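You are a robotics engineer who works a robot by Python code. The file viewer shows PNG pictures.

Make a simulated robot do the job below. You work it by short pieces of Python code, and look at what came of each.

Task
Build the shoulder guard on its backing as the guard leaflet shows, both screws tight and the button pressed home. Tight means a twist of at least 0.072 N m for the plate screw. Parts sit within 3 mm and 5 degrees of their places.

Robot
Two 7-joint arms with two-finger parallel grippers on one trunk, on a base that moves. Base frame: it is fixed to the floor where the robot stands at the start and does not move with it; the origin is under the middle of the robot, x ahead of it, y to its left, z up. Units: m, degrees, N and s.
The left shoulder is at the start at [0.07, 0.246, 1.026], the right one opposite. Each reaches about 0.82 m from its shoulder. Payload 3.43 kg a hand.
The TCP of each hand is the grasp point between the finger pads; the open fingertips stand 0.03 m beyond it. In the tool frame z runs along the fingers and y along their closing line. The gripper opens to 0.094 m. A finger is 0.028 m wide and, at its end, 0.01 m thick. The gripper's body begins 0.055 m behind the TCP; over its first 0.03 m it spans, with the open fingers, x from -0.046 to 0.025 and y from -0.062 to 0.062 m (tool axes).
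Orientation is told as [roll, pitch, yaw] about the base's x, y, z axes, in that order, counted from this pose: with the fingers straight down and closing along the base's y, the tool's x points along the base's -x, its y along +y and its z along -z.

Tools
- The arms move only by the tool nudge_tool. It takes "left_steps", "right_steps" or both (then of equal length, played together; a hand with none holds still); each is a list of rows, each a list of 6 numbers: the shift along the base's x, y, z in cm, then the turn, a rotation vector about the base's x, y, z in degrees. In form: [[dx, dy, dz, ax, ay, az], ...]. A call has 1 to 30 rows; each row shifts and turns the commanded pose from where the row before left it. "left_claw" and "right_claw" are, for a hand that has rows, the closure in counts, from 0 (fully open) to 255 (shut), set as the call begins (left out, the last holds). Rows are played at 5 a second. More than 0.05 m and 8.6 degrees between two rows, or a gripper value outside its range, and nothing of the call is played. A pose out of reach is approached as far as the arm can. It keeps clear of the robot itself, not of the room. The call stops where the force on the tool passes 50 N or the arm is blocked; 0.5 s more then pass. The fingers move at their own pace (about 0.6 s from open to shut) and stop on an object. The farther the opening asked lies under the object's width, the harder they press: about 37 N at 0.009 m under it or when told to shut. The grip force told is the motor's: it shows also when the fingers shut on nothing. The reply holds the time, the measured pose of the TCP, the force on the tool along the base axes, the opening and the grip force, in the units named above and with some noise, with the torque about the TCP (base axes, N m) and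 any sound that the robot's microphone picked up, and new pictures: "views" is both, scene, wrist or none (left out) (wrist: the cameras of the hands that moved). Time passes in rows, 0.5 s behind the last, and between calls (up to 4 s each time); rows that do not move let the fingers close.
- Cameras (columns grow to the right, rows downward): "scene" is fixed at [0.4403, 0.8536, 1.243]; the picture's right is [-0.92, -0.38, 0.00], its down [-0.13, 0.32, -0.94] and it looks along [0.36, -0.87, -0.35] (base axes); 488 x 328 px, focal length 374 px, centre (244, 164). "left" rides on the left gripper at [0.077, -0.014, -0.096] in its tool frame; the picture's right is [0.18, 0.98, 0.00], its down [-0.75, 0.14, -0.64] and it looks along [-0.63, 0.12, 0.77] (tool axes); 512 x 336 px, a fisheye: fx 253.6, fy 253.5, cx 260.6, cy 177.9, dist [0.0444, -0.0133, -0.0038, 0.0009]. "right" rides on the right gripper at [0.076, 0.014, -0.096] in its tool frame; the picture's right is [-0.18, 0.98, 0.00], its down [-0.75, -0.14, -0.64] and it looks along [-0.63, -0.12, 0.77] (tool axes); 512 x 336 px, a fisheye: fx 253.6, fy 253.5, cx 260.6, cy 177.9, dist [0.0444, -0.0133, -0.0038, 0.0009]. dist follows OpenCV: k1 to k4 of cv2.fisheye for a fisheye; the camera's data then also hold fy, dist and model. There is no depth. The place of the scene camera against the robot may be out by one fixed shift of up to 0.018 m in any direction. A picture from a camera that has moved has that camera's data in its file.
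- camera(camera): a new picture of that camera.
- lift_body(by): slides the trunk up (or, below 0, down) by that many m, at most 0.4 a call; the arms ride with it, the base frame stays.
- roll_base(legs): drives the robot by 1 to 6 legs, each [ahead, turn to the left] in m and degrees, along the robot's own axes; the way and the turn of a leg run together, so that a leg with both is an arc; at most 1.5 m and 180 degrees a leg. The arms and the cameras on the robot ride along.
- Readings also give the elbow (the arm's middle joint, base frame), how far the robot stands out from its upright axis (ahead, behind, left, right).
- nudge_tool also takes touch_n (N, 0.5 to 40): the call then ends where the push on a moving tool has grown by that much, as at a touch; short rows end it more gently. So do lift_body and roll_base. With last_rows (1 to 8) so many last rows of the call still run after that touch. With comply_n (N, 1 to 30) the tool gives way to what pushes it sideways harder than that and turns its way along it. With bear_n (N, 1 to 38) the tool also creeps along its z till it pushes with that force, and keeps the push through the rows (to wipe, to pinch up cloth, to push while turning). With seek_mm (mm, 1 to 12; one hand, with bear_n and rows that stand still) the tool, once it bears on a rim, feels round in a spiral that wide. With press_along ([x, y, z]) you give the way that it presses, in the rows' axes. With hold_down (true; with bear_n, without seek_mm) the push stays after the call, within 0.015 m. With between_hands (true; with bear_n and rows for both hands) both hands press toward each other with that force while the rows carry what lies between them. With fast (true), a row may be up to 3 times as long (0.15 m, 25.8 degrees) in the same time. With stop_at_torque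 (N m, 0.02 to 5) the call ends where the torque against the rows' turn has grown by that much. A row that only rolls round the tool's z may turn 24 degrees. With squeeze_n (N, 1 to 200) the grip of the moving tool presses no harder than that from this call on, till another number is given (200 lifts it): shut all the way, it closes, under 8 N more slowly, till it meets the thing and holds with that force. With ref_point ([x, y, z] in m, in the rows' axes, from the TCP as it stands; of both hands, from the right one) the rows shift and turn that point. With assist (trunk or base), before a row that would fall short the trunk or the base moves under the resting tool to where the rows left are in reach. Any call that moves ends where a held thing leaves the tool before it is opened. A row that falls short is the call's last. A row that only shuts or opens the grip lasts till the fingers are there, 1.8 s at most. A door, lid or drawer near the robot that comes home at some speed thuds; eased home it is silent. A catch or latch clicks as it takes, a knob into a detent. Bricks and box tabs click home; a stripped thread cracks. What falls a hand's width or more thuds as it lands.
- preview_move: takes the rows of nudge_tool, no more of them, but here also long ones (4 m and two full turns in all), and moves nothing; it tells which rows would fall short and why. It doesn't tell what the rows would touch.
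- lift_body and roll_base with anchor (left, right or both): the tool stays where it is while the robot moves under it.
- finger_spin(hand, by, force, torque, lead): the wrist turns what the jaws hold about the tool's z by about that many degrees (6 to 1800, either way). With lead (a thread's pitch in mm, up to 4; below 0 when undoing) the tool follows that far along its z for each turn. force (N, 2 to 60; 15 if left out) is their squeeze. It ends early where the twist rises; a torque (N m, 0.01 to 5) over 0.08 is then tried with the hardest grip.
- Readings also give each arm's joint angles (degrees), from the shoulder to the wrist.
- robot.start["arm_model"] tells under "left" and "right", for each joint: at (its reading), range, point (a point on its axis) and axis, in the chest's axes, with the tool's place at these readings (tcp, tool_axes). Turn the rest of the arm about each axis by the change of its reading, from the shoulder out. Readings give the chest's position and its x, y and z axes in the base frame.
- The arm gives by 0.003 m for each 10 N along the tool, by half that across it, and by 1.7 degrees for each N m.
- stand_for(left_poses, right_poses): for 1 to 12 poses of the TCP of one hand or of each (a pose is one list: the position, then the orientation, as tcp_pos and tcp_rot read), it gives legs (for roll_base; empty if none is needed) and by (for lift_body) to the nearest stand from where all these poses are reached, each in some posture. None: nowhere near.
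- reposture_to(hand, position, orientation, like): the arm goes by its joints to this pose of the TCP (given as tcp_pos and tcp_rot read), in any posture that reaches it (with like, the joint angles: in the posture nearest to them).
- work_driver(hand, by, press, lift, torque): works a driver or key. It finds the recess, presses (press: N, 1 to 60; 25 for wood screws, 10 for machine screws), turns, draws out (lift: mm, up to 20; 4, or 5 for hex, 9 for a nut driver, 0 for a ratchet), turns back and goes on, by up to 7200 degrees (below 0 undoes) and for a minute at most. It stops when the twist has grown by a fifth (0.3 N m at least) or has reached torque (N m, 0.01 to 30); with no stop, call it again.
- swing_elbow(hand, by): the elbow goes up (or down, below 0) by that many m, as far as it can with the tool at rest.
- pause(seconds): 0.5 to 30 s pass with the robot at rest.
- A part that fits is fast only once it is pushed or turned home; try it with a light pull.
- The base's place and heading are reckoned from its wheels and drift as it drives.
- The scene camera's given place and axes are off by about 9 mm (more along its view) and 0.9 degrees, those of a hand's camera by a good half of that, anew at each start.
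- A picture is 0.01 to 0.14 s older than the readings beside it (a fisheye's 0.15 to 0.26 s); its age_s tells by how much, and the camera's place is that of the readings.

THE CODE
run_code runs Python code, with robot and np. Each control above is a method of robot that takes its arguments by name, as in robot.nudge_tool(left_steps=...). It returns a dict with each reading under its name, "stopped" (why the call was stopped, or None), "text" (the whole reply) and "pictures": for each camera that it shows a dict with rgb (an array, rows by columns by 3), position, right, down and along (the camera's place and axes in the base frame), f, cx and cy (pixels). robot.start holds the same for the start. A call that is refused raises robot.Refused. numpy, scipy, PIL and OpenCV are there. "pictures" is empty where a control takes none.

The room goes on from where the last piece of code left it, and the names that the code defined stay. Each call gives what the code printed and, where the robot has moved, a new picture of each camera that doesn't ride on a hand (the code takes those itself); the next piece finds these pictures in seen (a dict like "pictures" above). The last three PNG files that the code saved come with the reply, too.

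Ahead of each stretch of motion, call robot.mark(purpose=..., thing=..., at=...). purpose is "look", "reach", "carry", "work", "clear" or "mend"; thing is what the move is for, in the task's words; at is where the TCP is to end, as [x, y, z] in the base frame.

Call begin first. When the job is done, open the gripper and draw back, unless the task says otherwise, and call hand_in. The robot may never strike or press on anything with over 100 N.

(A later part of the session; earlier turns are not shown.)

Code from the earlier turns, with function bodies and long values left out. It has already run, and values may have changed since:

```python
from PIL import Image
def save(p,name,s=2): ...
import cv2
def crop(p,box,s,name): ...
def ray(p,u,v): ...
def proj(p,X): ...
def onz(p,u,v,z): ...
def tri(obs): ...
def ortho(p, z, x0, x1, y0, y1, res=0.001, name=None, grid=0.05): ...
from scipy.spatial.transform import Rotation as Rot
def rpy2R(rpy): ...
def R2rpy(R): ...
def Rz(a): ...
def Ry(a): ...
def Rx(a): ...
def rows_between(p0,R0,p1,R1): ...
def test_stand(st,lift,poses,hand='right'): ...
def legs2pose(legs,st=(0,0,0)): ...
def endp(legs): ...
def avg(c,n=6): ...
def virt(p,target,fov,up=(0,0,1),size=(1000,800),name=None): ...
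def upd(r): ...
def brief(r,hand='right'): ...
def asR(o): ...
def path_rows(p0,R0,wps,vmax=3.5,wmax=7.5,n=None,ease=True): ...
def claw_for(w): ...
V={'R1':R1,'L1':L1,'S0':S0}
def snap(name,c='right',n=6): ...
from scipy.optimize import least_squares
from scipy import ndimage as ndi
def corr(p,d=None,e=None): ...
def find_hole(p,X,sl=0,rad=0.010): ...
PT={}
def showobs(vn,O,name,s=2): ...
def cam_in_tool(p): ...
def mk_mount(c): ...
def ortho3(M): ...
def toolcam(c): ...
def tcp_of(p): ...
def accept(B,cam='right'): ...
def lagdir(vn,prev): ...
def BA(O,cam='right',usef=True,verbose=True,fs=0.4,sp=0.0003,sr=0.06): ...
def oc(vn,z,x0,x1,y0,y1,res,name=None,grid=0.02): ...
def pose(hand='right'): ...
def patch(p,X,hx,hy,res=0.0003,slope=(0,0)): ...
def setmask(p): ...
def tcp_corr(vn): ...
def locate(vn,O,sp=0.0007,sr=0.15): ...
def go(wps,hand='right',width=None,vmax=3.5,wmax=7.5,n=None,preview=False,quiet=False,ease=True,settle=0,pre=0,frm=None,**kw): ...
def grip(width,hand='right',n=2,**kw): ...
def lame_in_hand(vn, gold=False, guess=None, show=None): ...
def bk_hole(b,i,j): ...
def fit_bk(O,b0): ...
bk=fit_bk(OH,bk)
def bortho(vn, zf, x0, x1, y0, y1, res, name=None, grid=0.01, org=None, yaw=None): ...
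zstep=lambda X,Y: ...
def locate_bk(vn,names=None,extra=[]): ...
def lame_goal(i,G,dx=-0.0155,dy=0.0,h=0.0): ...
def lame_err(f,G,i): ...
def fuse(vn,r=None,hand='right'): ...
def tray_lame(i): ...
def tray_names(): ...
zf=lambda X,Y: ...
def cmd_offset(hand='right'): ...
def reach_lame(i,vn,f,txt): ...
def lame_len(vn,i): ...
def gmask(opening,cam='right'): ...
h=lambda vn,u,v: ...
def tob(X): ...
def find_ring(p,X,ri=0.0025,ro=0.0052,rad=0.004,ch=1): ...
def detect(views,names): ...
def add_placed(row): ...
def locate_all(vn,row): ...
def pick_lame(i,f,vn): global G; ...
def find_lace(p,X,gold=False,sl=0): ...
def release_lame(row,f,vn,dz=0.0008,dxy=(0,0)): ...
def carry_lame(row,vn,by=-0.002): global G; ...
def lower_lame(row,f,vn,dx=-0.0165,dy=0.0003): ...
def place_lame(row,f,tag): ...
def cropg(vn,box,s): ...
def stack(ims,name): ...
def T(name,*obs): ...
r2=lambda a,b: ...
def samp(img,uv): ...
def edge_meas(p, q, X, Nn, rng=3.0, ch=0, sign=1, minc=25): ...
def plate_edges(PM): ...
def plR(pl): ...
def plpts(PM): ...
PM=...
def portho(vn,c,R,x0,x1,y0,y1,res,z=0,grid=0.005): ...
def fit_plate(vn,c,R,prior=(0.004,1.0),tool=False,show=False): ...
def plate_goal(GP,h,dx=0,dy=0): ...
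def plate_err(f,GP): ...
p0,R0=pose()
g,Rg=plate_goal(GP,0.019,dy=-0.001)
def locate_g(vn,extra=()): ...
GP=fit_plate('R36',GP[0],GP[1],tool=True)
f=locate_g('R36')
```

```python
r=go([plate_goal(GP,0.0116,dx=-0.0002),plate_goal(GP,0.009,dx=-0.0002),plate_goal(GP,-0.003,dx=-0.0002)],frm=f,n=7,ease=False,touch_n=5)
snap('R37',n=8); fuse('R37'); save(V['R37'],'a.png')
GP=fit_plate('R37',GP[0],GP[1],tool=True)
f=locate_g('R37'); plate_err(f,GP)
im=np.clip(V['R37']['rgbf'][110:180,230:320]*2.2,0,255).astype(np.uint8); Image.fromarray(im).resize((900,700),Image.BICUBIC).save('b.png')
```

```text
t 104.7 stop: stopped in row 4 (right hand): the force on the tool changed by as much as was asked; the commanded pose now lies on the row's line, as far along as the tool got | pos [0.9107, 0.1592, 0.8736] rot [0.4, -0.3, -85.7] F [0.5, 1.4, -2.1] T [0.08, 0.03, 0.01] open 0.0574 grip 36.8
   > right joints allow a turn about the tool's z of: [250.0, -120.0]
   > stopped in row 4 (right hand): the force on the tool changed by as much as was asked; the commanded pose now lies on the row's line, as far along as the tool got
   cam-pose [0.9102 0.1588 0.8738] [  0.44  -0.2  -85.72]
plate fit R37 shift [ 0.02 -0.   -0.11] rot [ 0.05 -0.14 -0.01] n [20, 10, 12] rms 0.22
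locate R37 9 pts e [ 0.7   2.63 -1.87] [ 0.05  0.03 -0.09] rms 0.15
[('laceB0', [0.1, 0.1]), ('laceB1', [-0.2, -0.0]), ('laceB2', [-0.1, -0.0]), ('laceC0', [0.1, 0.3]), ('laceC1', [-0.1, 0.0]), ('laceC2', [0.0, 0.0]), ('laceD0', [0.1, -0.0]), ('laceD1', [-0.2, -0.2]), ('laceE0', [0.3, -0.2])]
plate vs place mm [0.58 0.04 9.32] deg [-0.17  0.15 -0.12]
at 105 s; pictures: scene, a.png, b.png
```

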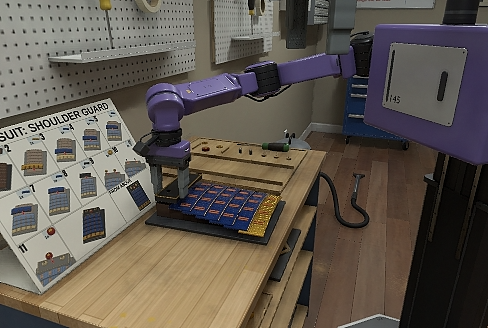

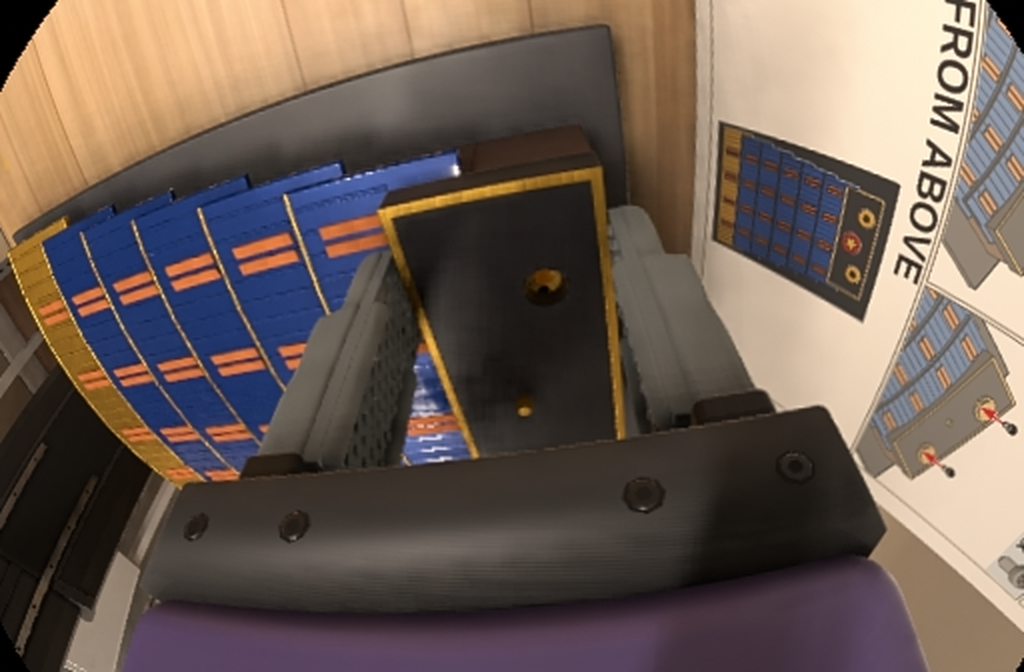

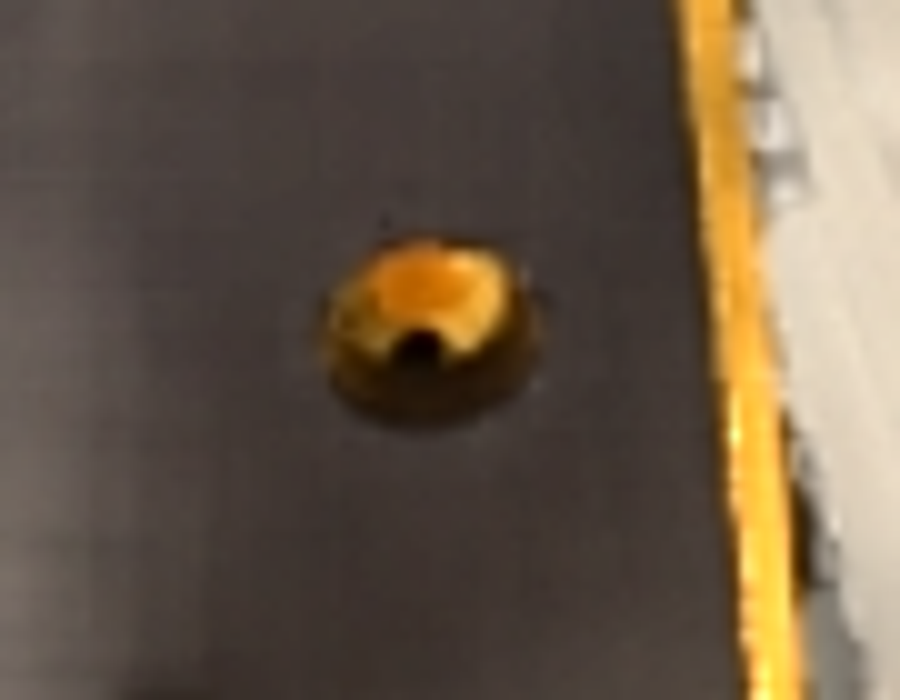

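```python
robot.mark(purpose='work',thing='top plate',at=[float(v) for v in plate_goal(GP,0)[0]])
r=upd(robot.nudge_tool(right_steps=[[0.]*6]*6,bear_n=7)); brief(r)
snap('R38',n=8); fuse('R38'); save(V['R38'],'a.png')
GP=fit_plate('R38',GP[0],GP[1],tool=True)
f=locate_g('R38'); plate_err(f,GP)
im=np.clip(V['R38']['rgbf'][110:180,230:320]*2.2,0,255).astype(np.uint8); Image.fromarray(im).resize((900,700),Image.BICUBIC).save('b.png')
```

```text
t 106.3 stop: None | pos [0.9111, 0.1594, 0.8635] rot [0.5, -0.1, -85.7] F [0.1, -0.1, 5.3] T [0.15, 0.02, -0.03] open 0.0574 grip 36.7
   > right joints allow a turn about the tool's z of: [250.0, -120.0]
plate fit R38 shift [ 0.    0.05 -0.16] rot [-0.01 -0.26 -0.07] n [20, 10, 12] rms 0.21
locate R38 9 pts e [0.45 2.86 0.12] [ 0.05  0.08 -0.11] rms 0.16
[('laceB0', [-0.1, 0.0]), ('laceB1', [-0.1, -0.1]), ('laceB2', [-0.0, -0.0]), ('laceC0', [0.1, 0.2]), ('laceC1', [-0.0, -0.0]), ('laceC2', [0.1, 0.1]), ('laceD0', [-0.0, 0.0]), ('laceD1', [-0.3, -0.1]), ('laceE0', [0.5, -0.1])]
plate vs place mm [ 0.39 -0.1   1.35] deg [-0.33  0.08 -0.04]
at 106 s; pictures: scene, a.png, b.png
```

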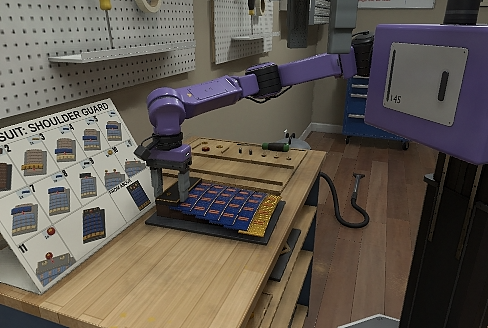

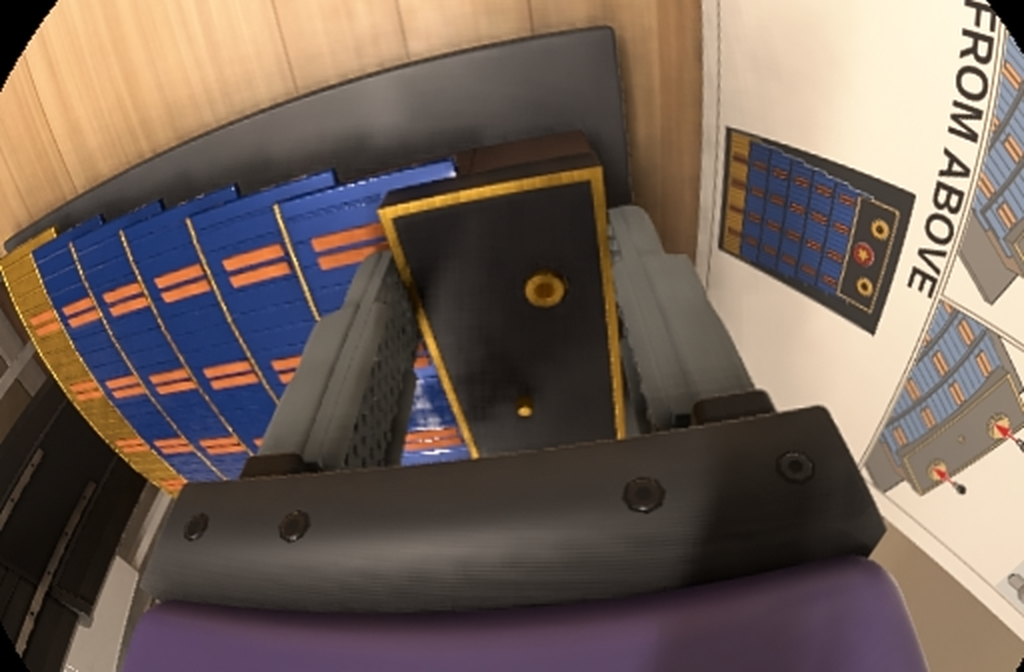

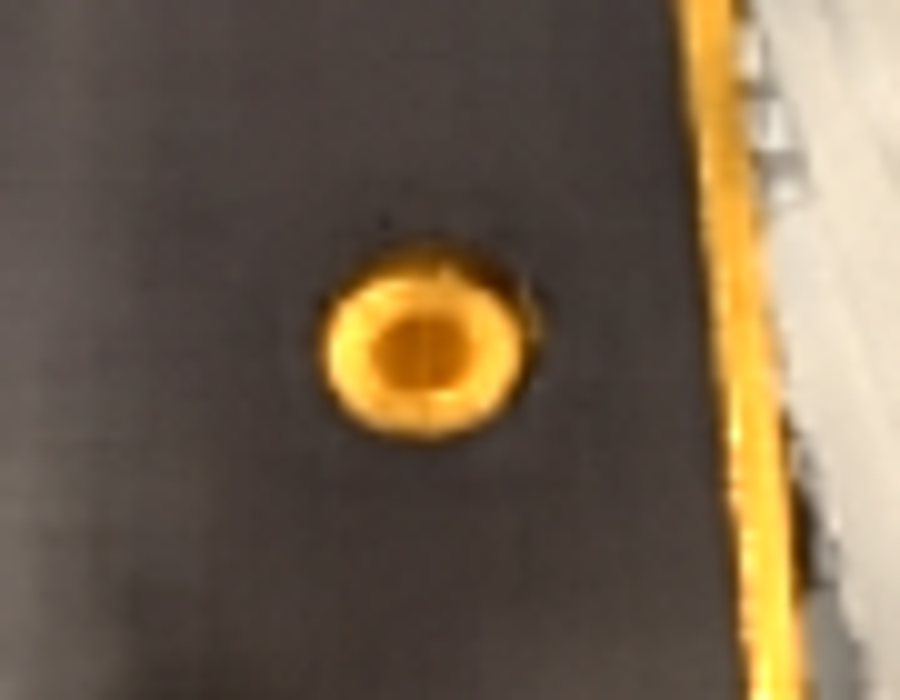

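```python
robot.mark(purpose='clear',thing='top plate',at=[0.915,0.13,0.90])
r=upd(robot.nudge_tool(right_steps=[[0,0,0.12,0,0,0],[0]*6],right_claw=claw_for(0.068))); brief(r)
cP=f[0]+f[1]@GP[0]; RP=f[1]@GP[1]
robot.mark(purpose='reach',thing='first washer',at=[1.02,-0.36,0.818])
r=go([(f[0]+[0.0,-0.004,0.018],f[1]),([0.918,0.112,0.905],[0,0,-86])],frm=f,vmax=2.5,settle=2)
snap('R39',n=8); fuse('R39'); save(V['R39'],'a.png')
f=locate_g('R39',['post0','post1']); cP,RP=fit_plate('R39',cP,RP); print(tob(cP),Rot.from_matrix(Rz(bk[3]).T@RP).as_euler('xyz',degrees=True))
Image.fromarray(portho('R39',cP,RP,-0.05,0.04,-0.085,0.085,0.00012)).save('b.png')
```

```text
t 107.2 stop: None | pos [0.9106, 0.1583, 0.8624] rot [0.4, -0.1, -85.7] F [-0.2, 0.1, 0.8] T [0.02, 0.02, -0.02] open 0.0677 grip 0.0
   > right joints allow a turn about the tool's z of: [250.0, -120.0]
t 108.7 stop: None | pos [0.9183, 0.1097, 0.9029] rot [-0.2, -0.2, -85.6] F [0.6, 0.2, 0.1] T [0.0, 0.03, -0.01] open 0.0677 grip 0.1
   > right joints allow a turn about the tool's z of: [250.0, -120.0]
   cam-pose [0.9191 0.1083 0.902 ] [ -0.11  -0.13 -85.75]
locate R39 17 pts e [-0.28  4.3   0.27] [ 0.15 -0.03 -0.04] rms 0.2
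[('laceB0', [0.0, 0.2]), ('laceB1', [-0.0, -0.1]), ('laceB2', [-0.1, -0.1]), ('laceB3', [-0.3, -0.3]), ('laceC0', [0.1, 0.4]), ('laceC1', [-0.0, 0.1]), ('laceC2', [0.1, 0.1]), ('laceC3', [0.2, -0.2]), ('laceD0', [-0.0, 0.2]), ('laceD1', [-0.1, 0.0]), ('laceD2', [-0.2, 0.0]), ('laceE0', [0.2, 0.0]), ('laceE1', [-0.1, -0.1]), ('laceF0', [0.1, -0.5]), ('laceF1', [-0.1, -0.5]), ('post0', [-0.0, 0.0]), ('post1', [0.2, 0.3])]
plate fit R39 shift [ 0.32  0.14 -0.8 ] rot [ 0.08  0.3  -0.01] n [29, 4, 30, 10] rms 0.19
[2.0162e+02 2.0000e-02 2.5800e+01] [-0.22838916  0.3761998  -0.05195917]
at 109 s; pictures: scene, a.png, b.png
```

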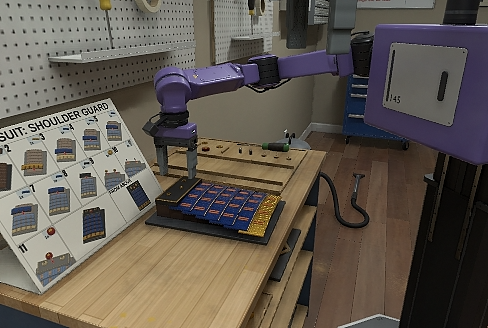

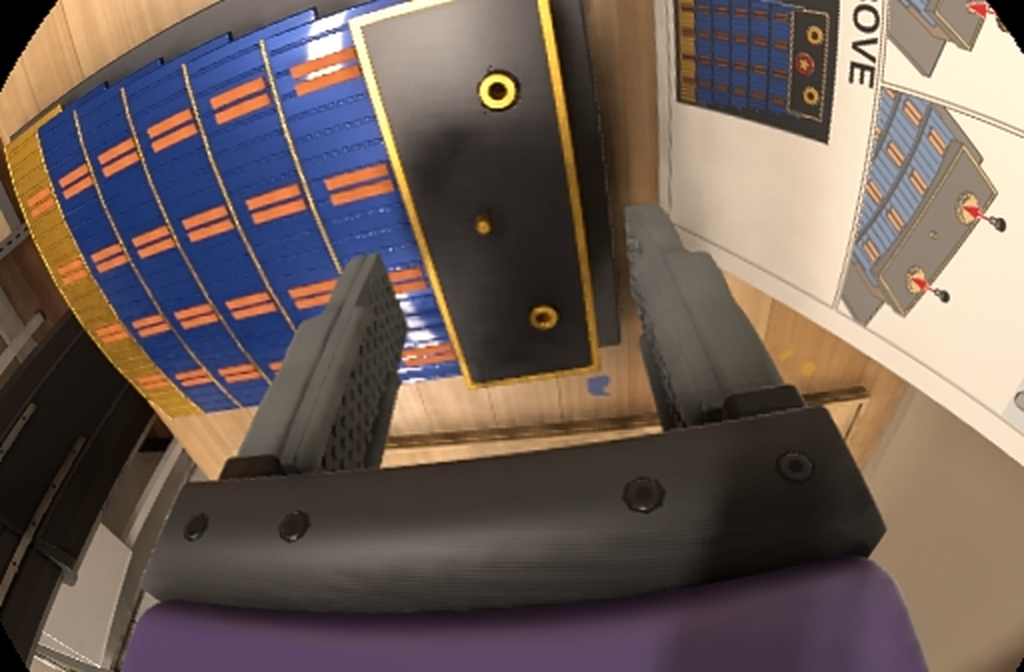

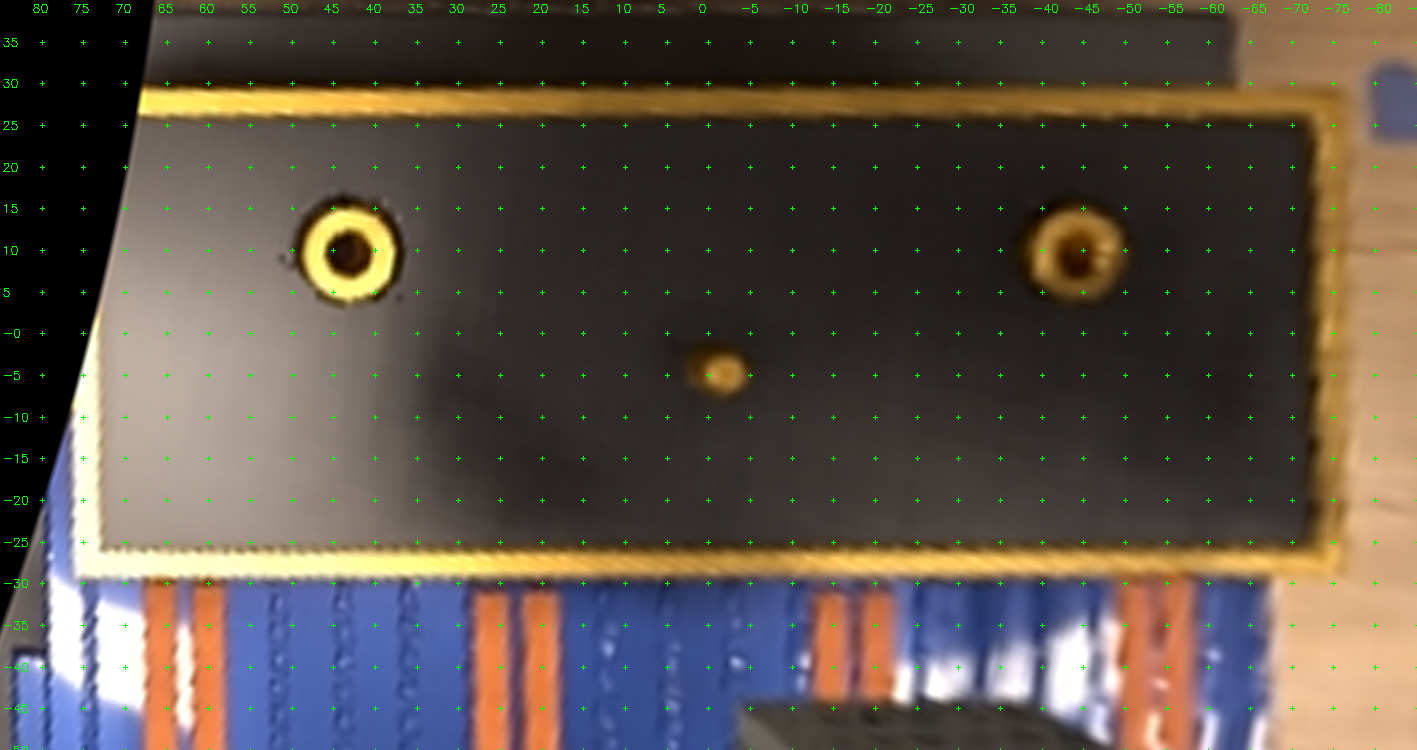

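```python
PLATE=(cP.copy(),RP.copy())
r=go([([0.96,-0.10,0.905],[0,0,-88]),([1.012,-0.33,0.872],[0,0,-90]),([1.0196,-0.356,0.850],[0,0,-90])],width=0.05,settle=2)
snap('R40',n=10); fuse('R40'); save(V['R40'],'a.png')
oc('R40',0.789,0.96,1.14,-0.44,-0.28,0.00016,'b.png',0.01);
```

```text
t 112.4 stop: None | pos [1.0193, -0.3541, 0.8532] rot [0.0, 0.0, -90.1] F [0.1, -1.0, -0.1] T [0.03, 0.0, 0.02] open 0.0504 grip 0.1
   > right joints allow a turn about the tool's z of: [260.0, -80.0]
   cam-pose [ 1.0196 -0.3542  0.8526] [ 1.000e-02 -2.000e-02 -9.008e+01]
at 112 s; pictures: scene, a.png, b.png
```

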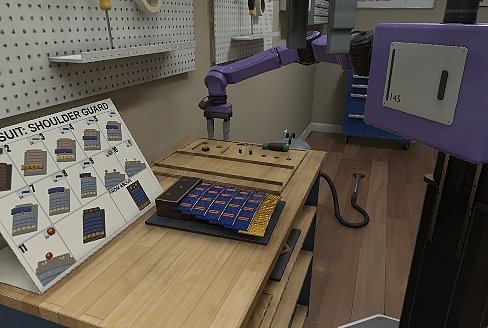

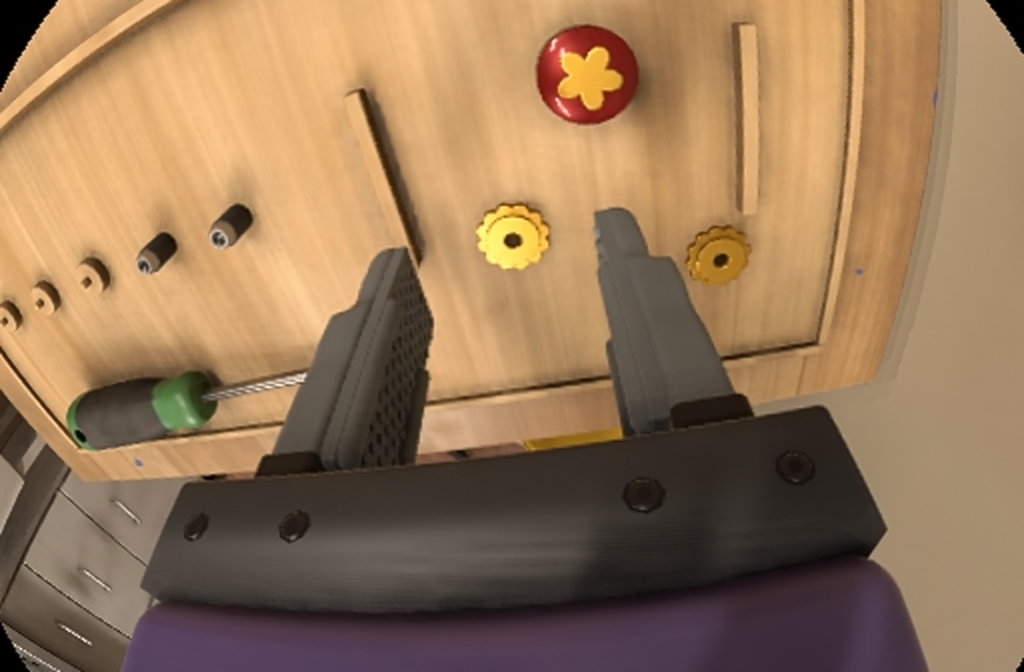

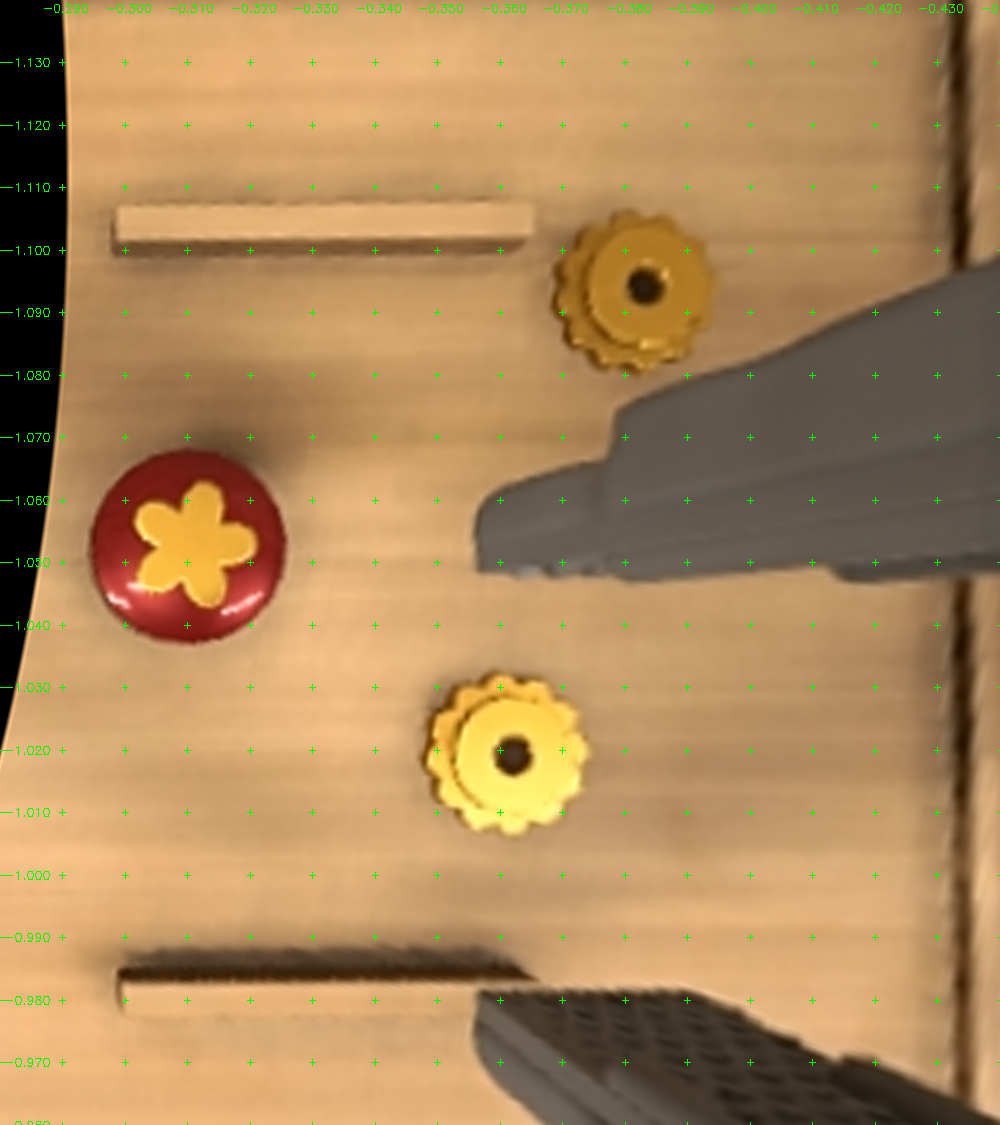

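```python
def find_dark(vn,X,rad=0.005,rmax=0.0042,ch=0,q=None):
    p=V[vn]; setmask(p); q=q or corr(p); X=np.array(X,float)
    for it in range(4):
        im,m,W=patch(q,X,rad+0.002,rad+0.002,0.00015)
        s=im[...,ch]; sm=ndi.gaussian_filter(s,6); d=np.linalg.norm(W-X,axis=-1)
        if it==0:
            i=np.unravel_index(np.argmin(sm+1000*m+1000*(d>rad)),sm.shape); X=W[i]; continue
        bg=np.median(s[(d>rmax)&(d<rmax+0.0015)])
        w=np.clip((bg-s)/(bg-sm[d<rmax].min()+1e-6)*2.5-0.6,0,1)*(d<rmax)
        X=(W*w[...,None]).sum((0,1))/w.sum()
    return proj(q,X),2*np.sqrt(w.sum()*0.0225/np.pi),X
o=find_dark('R40',[1.0193,-0.3615,0.790]); print(o); W0=o[2]
o=find_dark('R40',[1.094,-0.3825,0.790]); print(o); W1=o[2]
f=tcp_corr('R40')
r=go([([W0[0],W0[1],0.8275],[0,0,-90])],frm=f,width=0.036,vmax=1.5,settle=2)
snap('R41',n=10); fuse('R41'); save(V['R41'],'a.png')
for nm,Wx in (('w0',W0),('w1',W1)):
    a=find_dark('R40',Wx); b=find_dark('R41',Wx); print(nm,a,b,tri([(corr(V['R40']),*a[0]),(corr(V['R41']),*b[0])]))
crop(V['R41'],(200,90,320,200),9,'b.png')
```

```text
(array([255.98931912, 119.90223699]), np.float32(6.231724), array([ 1.01921559, -0.36154754,  0.79      ]))
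(array([359.86967646, 129.68411244]), np.float32(5.8588862), array([ 1.09375332, -0.3824814 ,  0.78999997]))
t 113.7 stop: None | pos [1.0174, -0.3629, 0.8256] rot [0.0, 0.0, -90.1] F [0.0, -0.1, -0.6] T [-0.01, 0.0, 0.0] open 0.0365 grip 0.0
   > right joints allow a turn about the tool's z of: [260.0, -80.0]
   cam-pose [ 1.0177 -0.3625  0.8249] [-9.000e-02  2.000e-02 -8.997e+01]
w0 (array([255.98926936, 119.90237189]), np.float32(6.2315288), array([ 1.01921554, -0.36154761,  0.79000006])) (array([254.17833326, 129.01506521]), np.float32(6.326105), array([ 1.01804729, -0.3617458 ,  0.79000005])) (array([ 1.02037025, -0.35396852,  0.80452509]), [array([-0.8, -0.2]), array([0.9, 0.2])])
w1 (array([359.86979398, 129.68410714]), np.float32(5.8587856), array([ 1.09375343, -0.38248143,  0.78999994])) (array([375.41238397, 140.08037177]), np.float32(6.034136), array([ 1.09290173, -0.38248008,  0.78999984])) (array([ 1.09610426, -0.38714082,  0.78308311]), [array([-0.2,  0.3]), array([ 0.2, -0.3])])
at 114 s; pictures: scene, a.png, b.png
```

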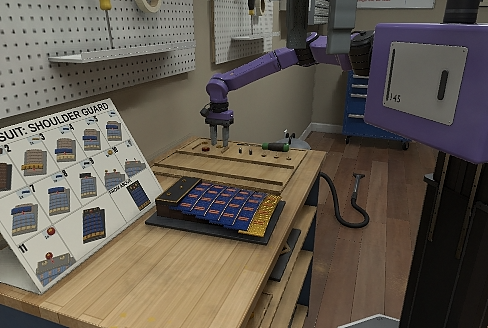

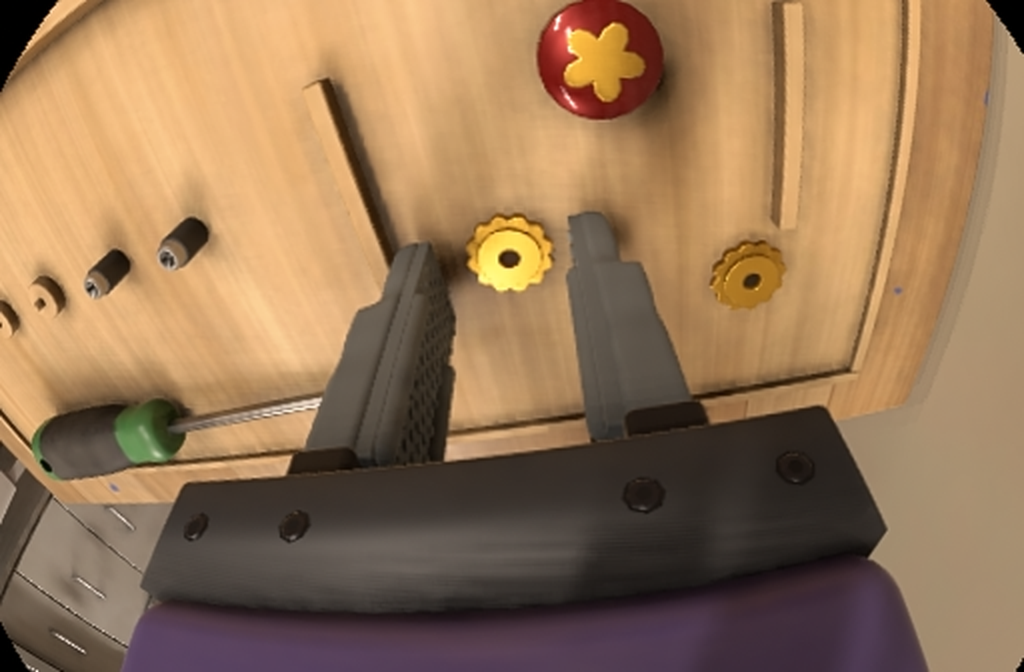

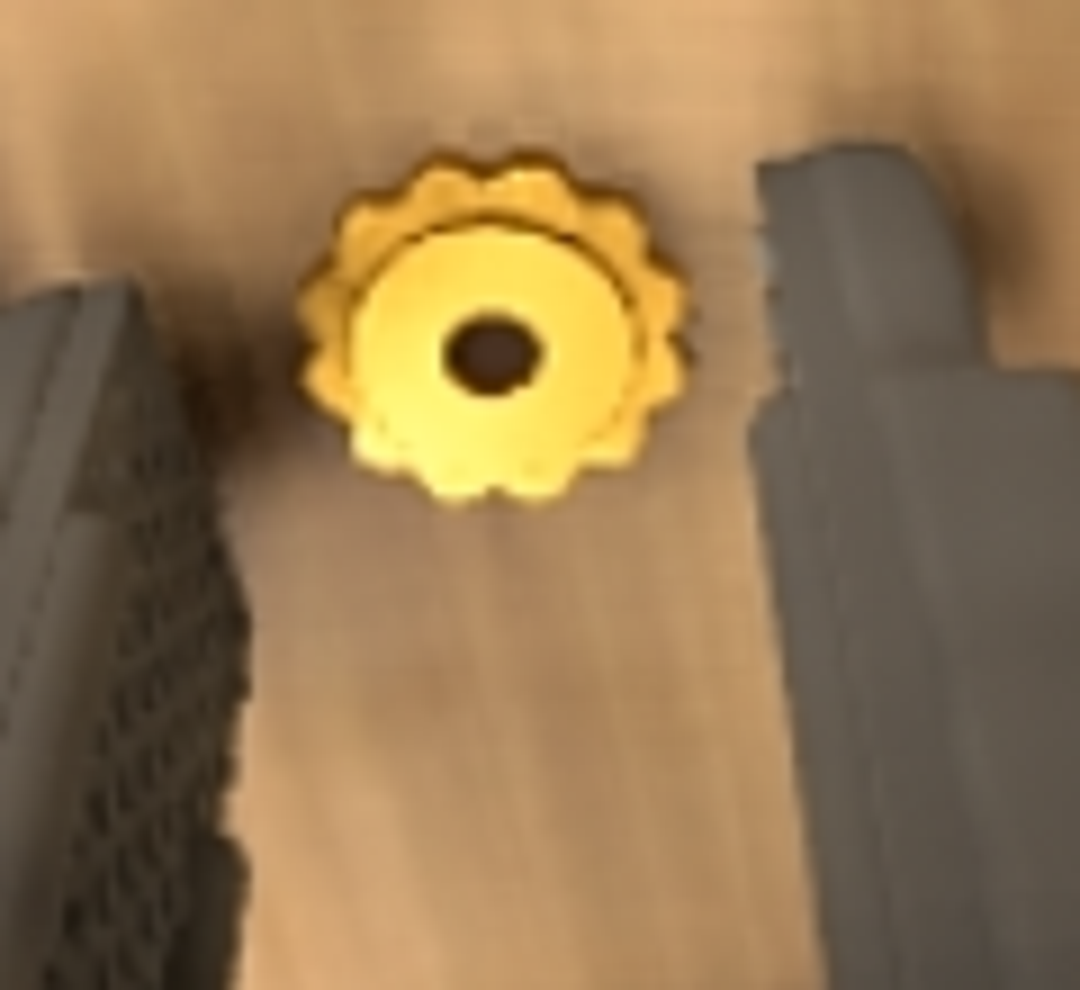

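```python
f=tcp_corr('R41')
r=go([([1.0180,-0.3620,0.8125],[0,0,-90])],frm=f,n=5,ease=False,touch_n=2.5)
snap('R42',n=8); fuse('R42'); crop(V['R42'],(190,90,320,200),8,'a.png')
```

```text
t 115.2 stop: stopped in row 5 (right hand): the force on the tool changed by as much as was asked; the commanded pose now lies on the row's line, as far along as the tool got | pos [1.0188, -0.3617, 0.818] rot [0.0, 0.0, -90.1] F [-0.2, 0.0, 0.8] T [-0.02, 0.01, -0.04] open 0.0367 grip 0.0
   > right joints allow a turn about the tool's z of: [260.0, -80.0]
   > stopped in row 5 (right hand): the force on the tool changed by as much as was asked; the commanded pose now lies on the row's line, as far along as the tool got
   cam-pose [ 1.0184 -0.362   0.8179] [ 7.000e-02 -5.000e-02 -9.004e+01]
at 115 s; pictures: scene, a.png
```

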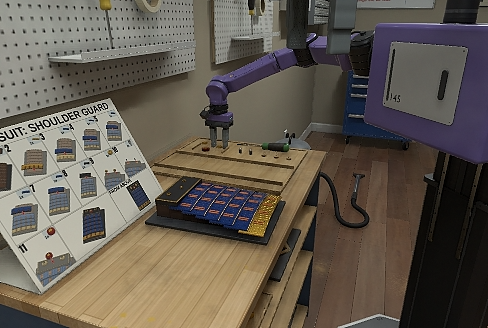

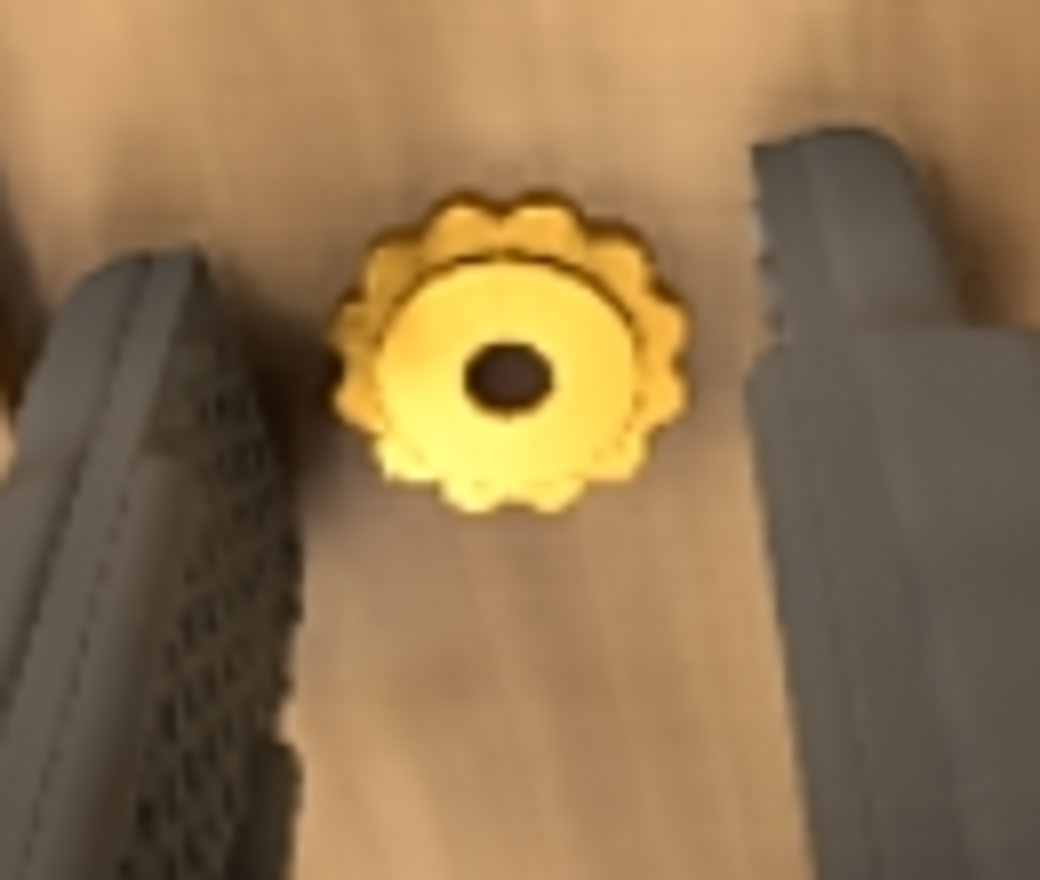

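```python
r=upd(robot.nudge_tool(right_steps=[[0,0,-0.04,0,0,0],[0]*6,[0]*6,[0]*6],right_claw=255,squeeze_n=15)); brief(r)
snap('R43',n=8); fuse('R43'); crop(V['R43'],(190,90,320,200),8,'a.png')
def dark_in_tool(vn,z,guess=(0,0),**k):
    q=corr(toolcam('right')); o=find_dark(vn,[guess[0],guess[1],z],q=q,**k); return o
V['R43']['mask']=np.zeros((336,512),np.uint8)
for z in (0.025,0.026,0.027): print(dark_in_tool('R43',z))
```

```text
t 116.8 stop: None | pos [1.0188, -0.3621, 0.8173] rot [0.0, 0.0, -90.1] F [0.4, -0.2, 0.6] T [-0.01, -0.01, -0.03] open 0.0249 grip 14.0
   > right joints allow a turn about the tool's z of: [260.0, -80.0]
(array([247.15109346, 135.23361337]), np.float32(4.419747), array([ 0.00348246, -0.00272717,  0.025     ]))
(array([247.53271428, 134.36385778]), np.float32(3.898858), array([ 0.00341318, -0.00256255,  0.026     ]))
(array([249.10975684, 131.3930371 ]), np.float32(2.8521643), array([ 0.00454119, -0.00145127,  0.027     ]))
at 117 s; pictures: scene, a.png
```

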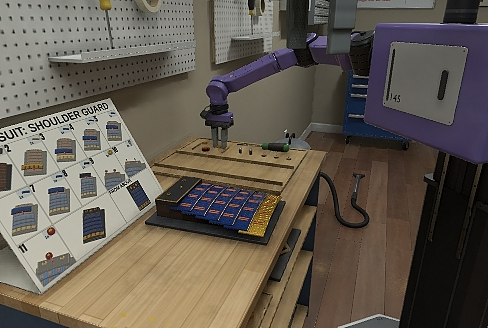

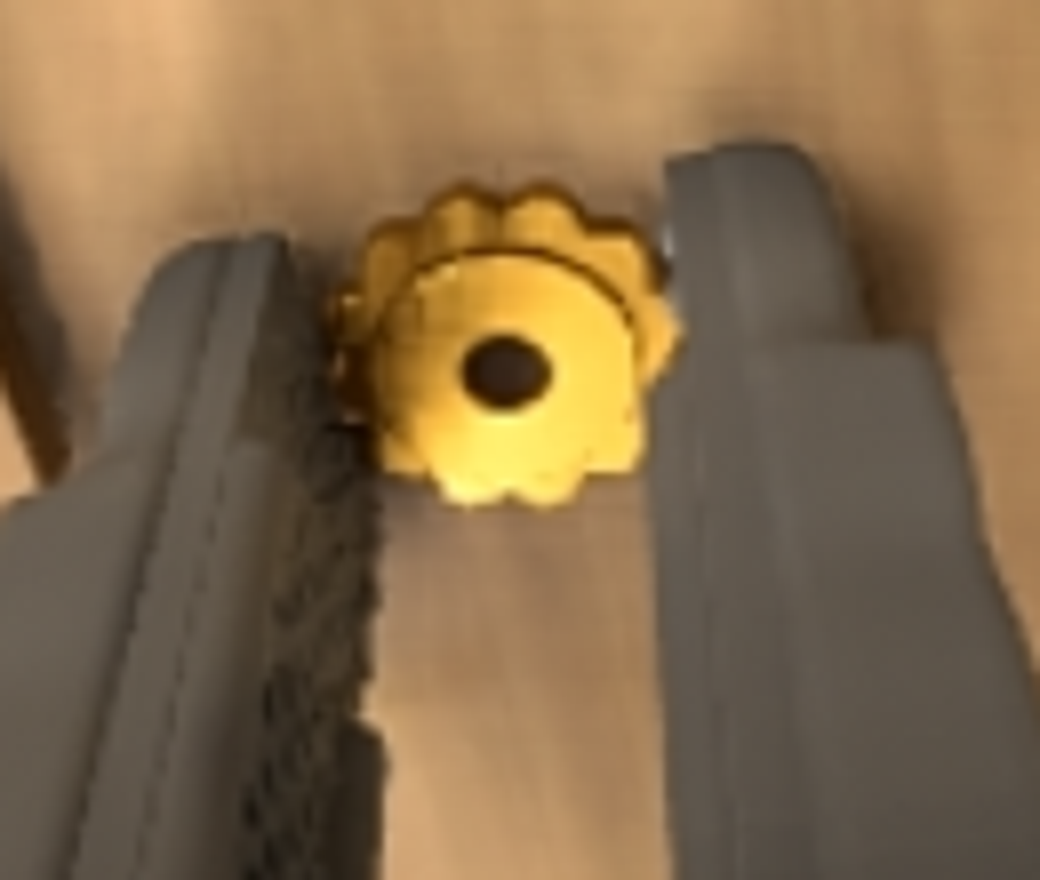

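```python
def tortho(vn,z,h=0.018,res=0.00005,grid=0.002,c=(0,0),gain=1.0):
    q=corr(toolcam(V[vn]['cam'])); xs=np.arange(h,-h,-res)+c[0]; ys=np.arange(-h,h,res)+c[1]; X,Y=np.meshgrid(xs,ys,indexing='ij')
    uv=proj(q,np.stack([X,Y,np.full_like(X,z)],-1)).astype(np.float32); im=cv2.remap(np.clip(V[vn]['rgbf']*gain,0,255).astype(np.uint8),uv[...,0],uv[...,1],cv2.INTER_CUBIC).copy()
    for a in np.arange(np.ceil((c[0]-h)/grid)*grid,c[0]+h,grid):
        r=int(round((c[0]+h-a)/res)); cv2.putText(im,'%.0f'%(a*1e3),(2,r+4),0,0.4,(0,255,0),1)
        for b in np.arange(np.ceil((c[1]-h)/grid)*grid,c[1]+h,grid): cv2.drawMarker(im,(int(round((b-c[1]+h)/res)),r),(0,255,0),cv2.MARKER_CROSS,4,1)
    for b in np.arange(np.ceil((c[1]-h)/grid)*grid,c[1]+h,grid): cv2.putText(im,'%.0f'%(b*1e3),(int(round((b-c[1]+h)/res))-8,12),0,0.4,(0,255,0),1)
    return im
stack([tortho('R42',0.0297),tortho('R43',0.0265)],'a.png')
for z in (0.025,0.026,0.027): print(dark_in_tool('R43',z,rad=0.002,guess=onz(corr(toolcam('right')),252.9,136,z)[:2]))
```

```text
(array([251.03808511, 139.63396643]), np.float32(4.3838553), array([ 0.00026239, -0.00122972,  0.025     ]))
(array([251.04855513, 139.63930783]), np.float32(4.3973403), array([-0.00034522, -0.00137781,  0.026     ]))
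(array([251.05884668, 139.64402212]), np.float32(4.407715), array([-0.00095247, -0.00152582,  0.027     ]))
at 117 s; pictures: a.png
```

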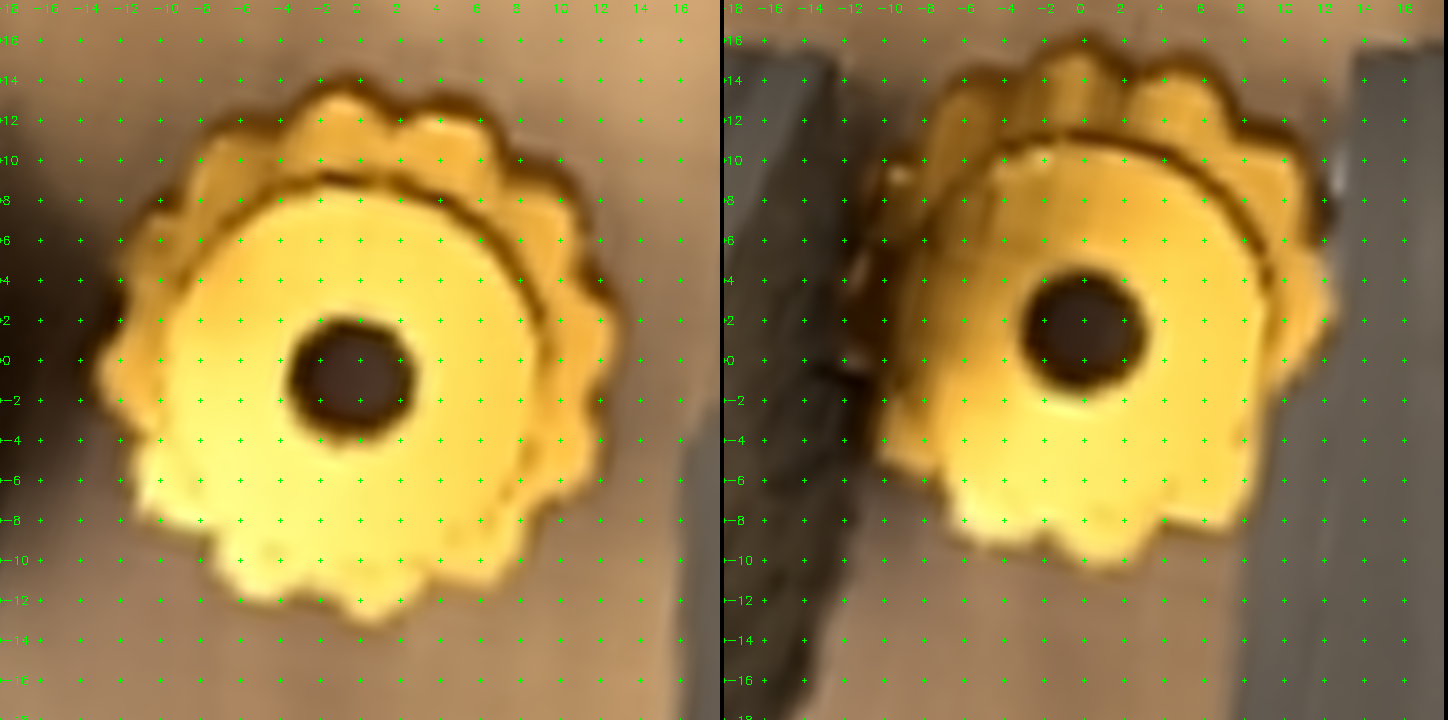

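```python
def fit_circle(vn,c,r,q=None,sign=1,ch=0,R=np.eye(3),rngs=(4,2,1.5),minc=12,arc=None,fixr=False,usemask=True):
    p=dict(V[vn]); setmask(V[vn]); p['mask']=V[vn]['mask'] if usemask else np.zeros_like(V[vn]['mask']); q=q or corr(V[vn])
    a=np.linspace(0,2*np.pi,36,endpoint=False) if arc is None else np.radians(np.linspace(arc[0],arc[1],24))
    D=np.stack([np.cos(a),np.sin(a),0*a],1)@R.T; x=np.array([0,0,r]); c=np.array(c,float)
    for rg in rngs:
        cc=c+R@[x[0],x[1],0]; m=edge_meas(p,q,cc+x[2]*D,D,rng=rg,ch=ch,sign=sign,minc=minc)
        if len(m)<8: return None
        ii=[k[0] for k in m]; uv=np.array([k[1] for k in m]); nn=np.array([k[2] for k in m])
        s=least_squares(lambda x:np.concatenate([((proj(q,c+R@[x[0],x[1],0]+x[2]*D[ii])-uv)*nn).sum(1)/0.25,[(x[2]-r)/(1e-5 if fixr else 0.001)]]),x,x_scale=1e-3,loss='soft_l1'); x=s.x
    return c+R@[x[0],x[1],0],x[2],len(m),float(np.sqrt(np.mean(s.fun**2))*0.25)
QT=corr(toolcam('right'))
o=fit_circle('R43',[0.0014,0,0.0265],0.0032,q=QT,usemask=False); print(o); GW=o[0].copy()
for j in (0,1):
    o=fit_circle('R39',PT['post%d'%j],0.0028); o2=fit_circle('R39',PT['post%d'%j],0.0058,sign=-1); print(j,tob(o[0]),o[1:],tob(o2[0]),o2[1:])
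def locate_p(vn,posts=(0,1),laces=True):
    p=V[vn]; setmask(p); cP,RP=PLATE
    O=detect([vn],['lace%s%d'%(chr(65+i),j) for i in range(1,5) for j in range(4)]) if laces else []
    O=[o for o in O if o[3]>185]
    e=p['e'].copy()
    for it in range(3):
        q=corr(p,None,e); EM=[]
        for Xn,Nn in plate_edges(PM):
            X=cP+(Xn*[PM['W'],PM['L'],0])@RP.T; m=edge_meas(p,q,X,RP@Nn,rng=[6,2.5,2][it],minc=15)
            if len(m): EM.append((X[[a[0] for a in m]],np.array([a[1] for a in m]),np.array([a[2] for a in m])))
        OO=list(O)
        if it>0:
            for j in posts:
                o=find_ring(dict(p,e=e),PT['post%d'%j],ri=0.0028,ro=0.0057,rad=0.003)
                if o is not None and o[1]>8: OO.append((vn,'post%d'%j,o[0],o[1]))
        def res(e):
            q=corr(p,None,e)
            return np.concatenate([((proj(q,X)-uv)*nn).sum(1)/0.6 for X,uv,nn in EM]+[(proj(q,PT[o[1]])-o[2])/(0.15 if o[1].startswith('post') else 0.4) for o in OO]+[e[:3]/0.002,e[3:]/np.radians(0.15)])
        s=least_squares(res,e,x_scale=1e-3,loss='soft_l1'); e=s.x
    p['e']=e; print('locate',vn,'e',(e[:3]*1e3).round(2),np.degrees(e[3:]).round(2),'edges',[len(a[0]) for a in EM],'pts',[(o[1],(proj(corr(p),PT[o[1]])-o[2]).round(1).tolist()) for o in OO if o[1].startswith('post')],len(OO),'rms',np.sqrt(np.mean(s.fun**2)).round(2))
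    return tcp_corr(vn)
YW=rpy2R([0,0,-86.15])
def held_goal(Gc,target,R=YW): return np.array(target)-R@Gc,R
def held_err(f,Gc,target):
    d=Rz(bk[3]).T@(f[0]+f[1]@Gc-target); print('held vs target mm',(d*1e3).round(2),'rpy',R2rpy(f[1]).round(2)); return d
GWb=GW+[0,0,0.0035]
g,Rg=held_goal(GWb,PT['post0']+[0,-0.003,0.011])
robot.mark(purpose='carry',thing='first washer',at=[float(v) for v in held_goal(GWb,PT['post0'])[0]])
p0,R0=pose()
r=go([(p0+[-0.001,0.003,0.03],R0),([0.97,-0.15,0.90],[0,0,-88]),(g+[0.004,-0.03,0.018],Rg),(g,Rg)],settle=2)
snap('R44',n=8); fuse('R44'); V['R44']['e'][1]+=0.003; save(V['R44'],'a.png')
o=fit_circle('R44',GW,0.0032,q=QT,usemask=False); print(o)
f=locate_p('R44',posts=(1,)); held_err(f,GWb,PT['post0'])
```

```text
(array([ 1.40298553e-03, -2.95199104e-05,  2.65000000e-02]), np.float64(0.0031024691644226973), 36, 0.14354476710161176)
0 [211.32  43.45  27.1 ] (np.float64(0.002780307795434609), 36, 0.10750307198396294) [211.34  43.43  27.1 ] (np.float64(0.005370353317930754), 36, 0.1351118216954028)
1 [211.06 -43.18  27.1 ] (np.float64(0.002606090535899698), 36, 0.23383724807874526) [211.19 -43.34  27.1 ] (np.float64(0.005297565013239688), 36, 0.24056154638167337)
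t 120.9 stop: None | pos [0.9191, 0.1529, 0.8813] rot [0.1, 0.2, -86.3] F [0.5, -0.1, 0.5] T [-0.01, 0.01, 0.0] open 0.0249 grip 13.3
   > right joints allow a turn about the tool's z of: [250.0, -120.0]
   cam-pose [0.9196 0.1527 0.8802] [ 5.000e-02  1.000e-01 -8.636e+01]
(array([ 0.00157184, -0.00017161,  0.0265    ]), np.float64(0.0029570363415864), 36, 0.17598943867225258)
locate R44 e [0.97 0.09 1.92] [-0.03  0.21 -0.06] edges [5, 10, 8] pts [] 13 rms 0.45
held vs target mm [-1.25 -3.28 12.91] rpy [-1.700e-01  8.000e-02 -8.642e+01]
at 121 s; pictures: scene, a.png
```

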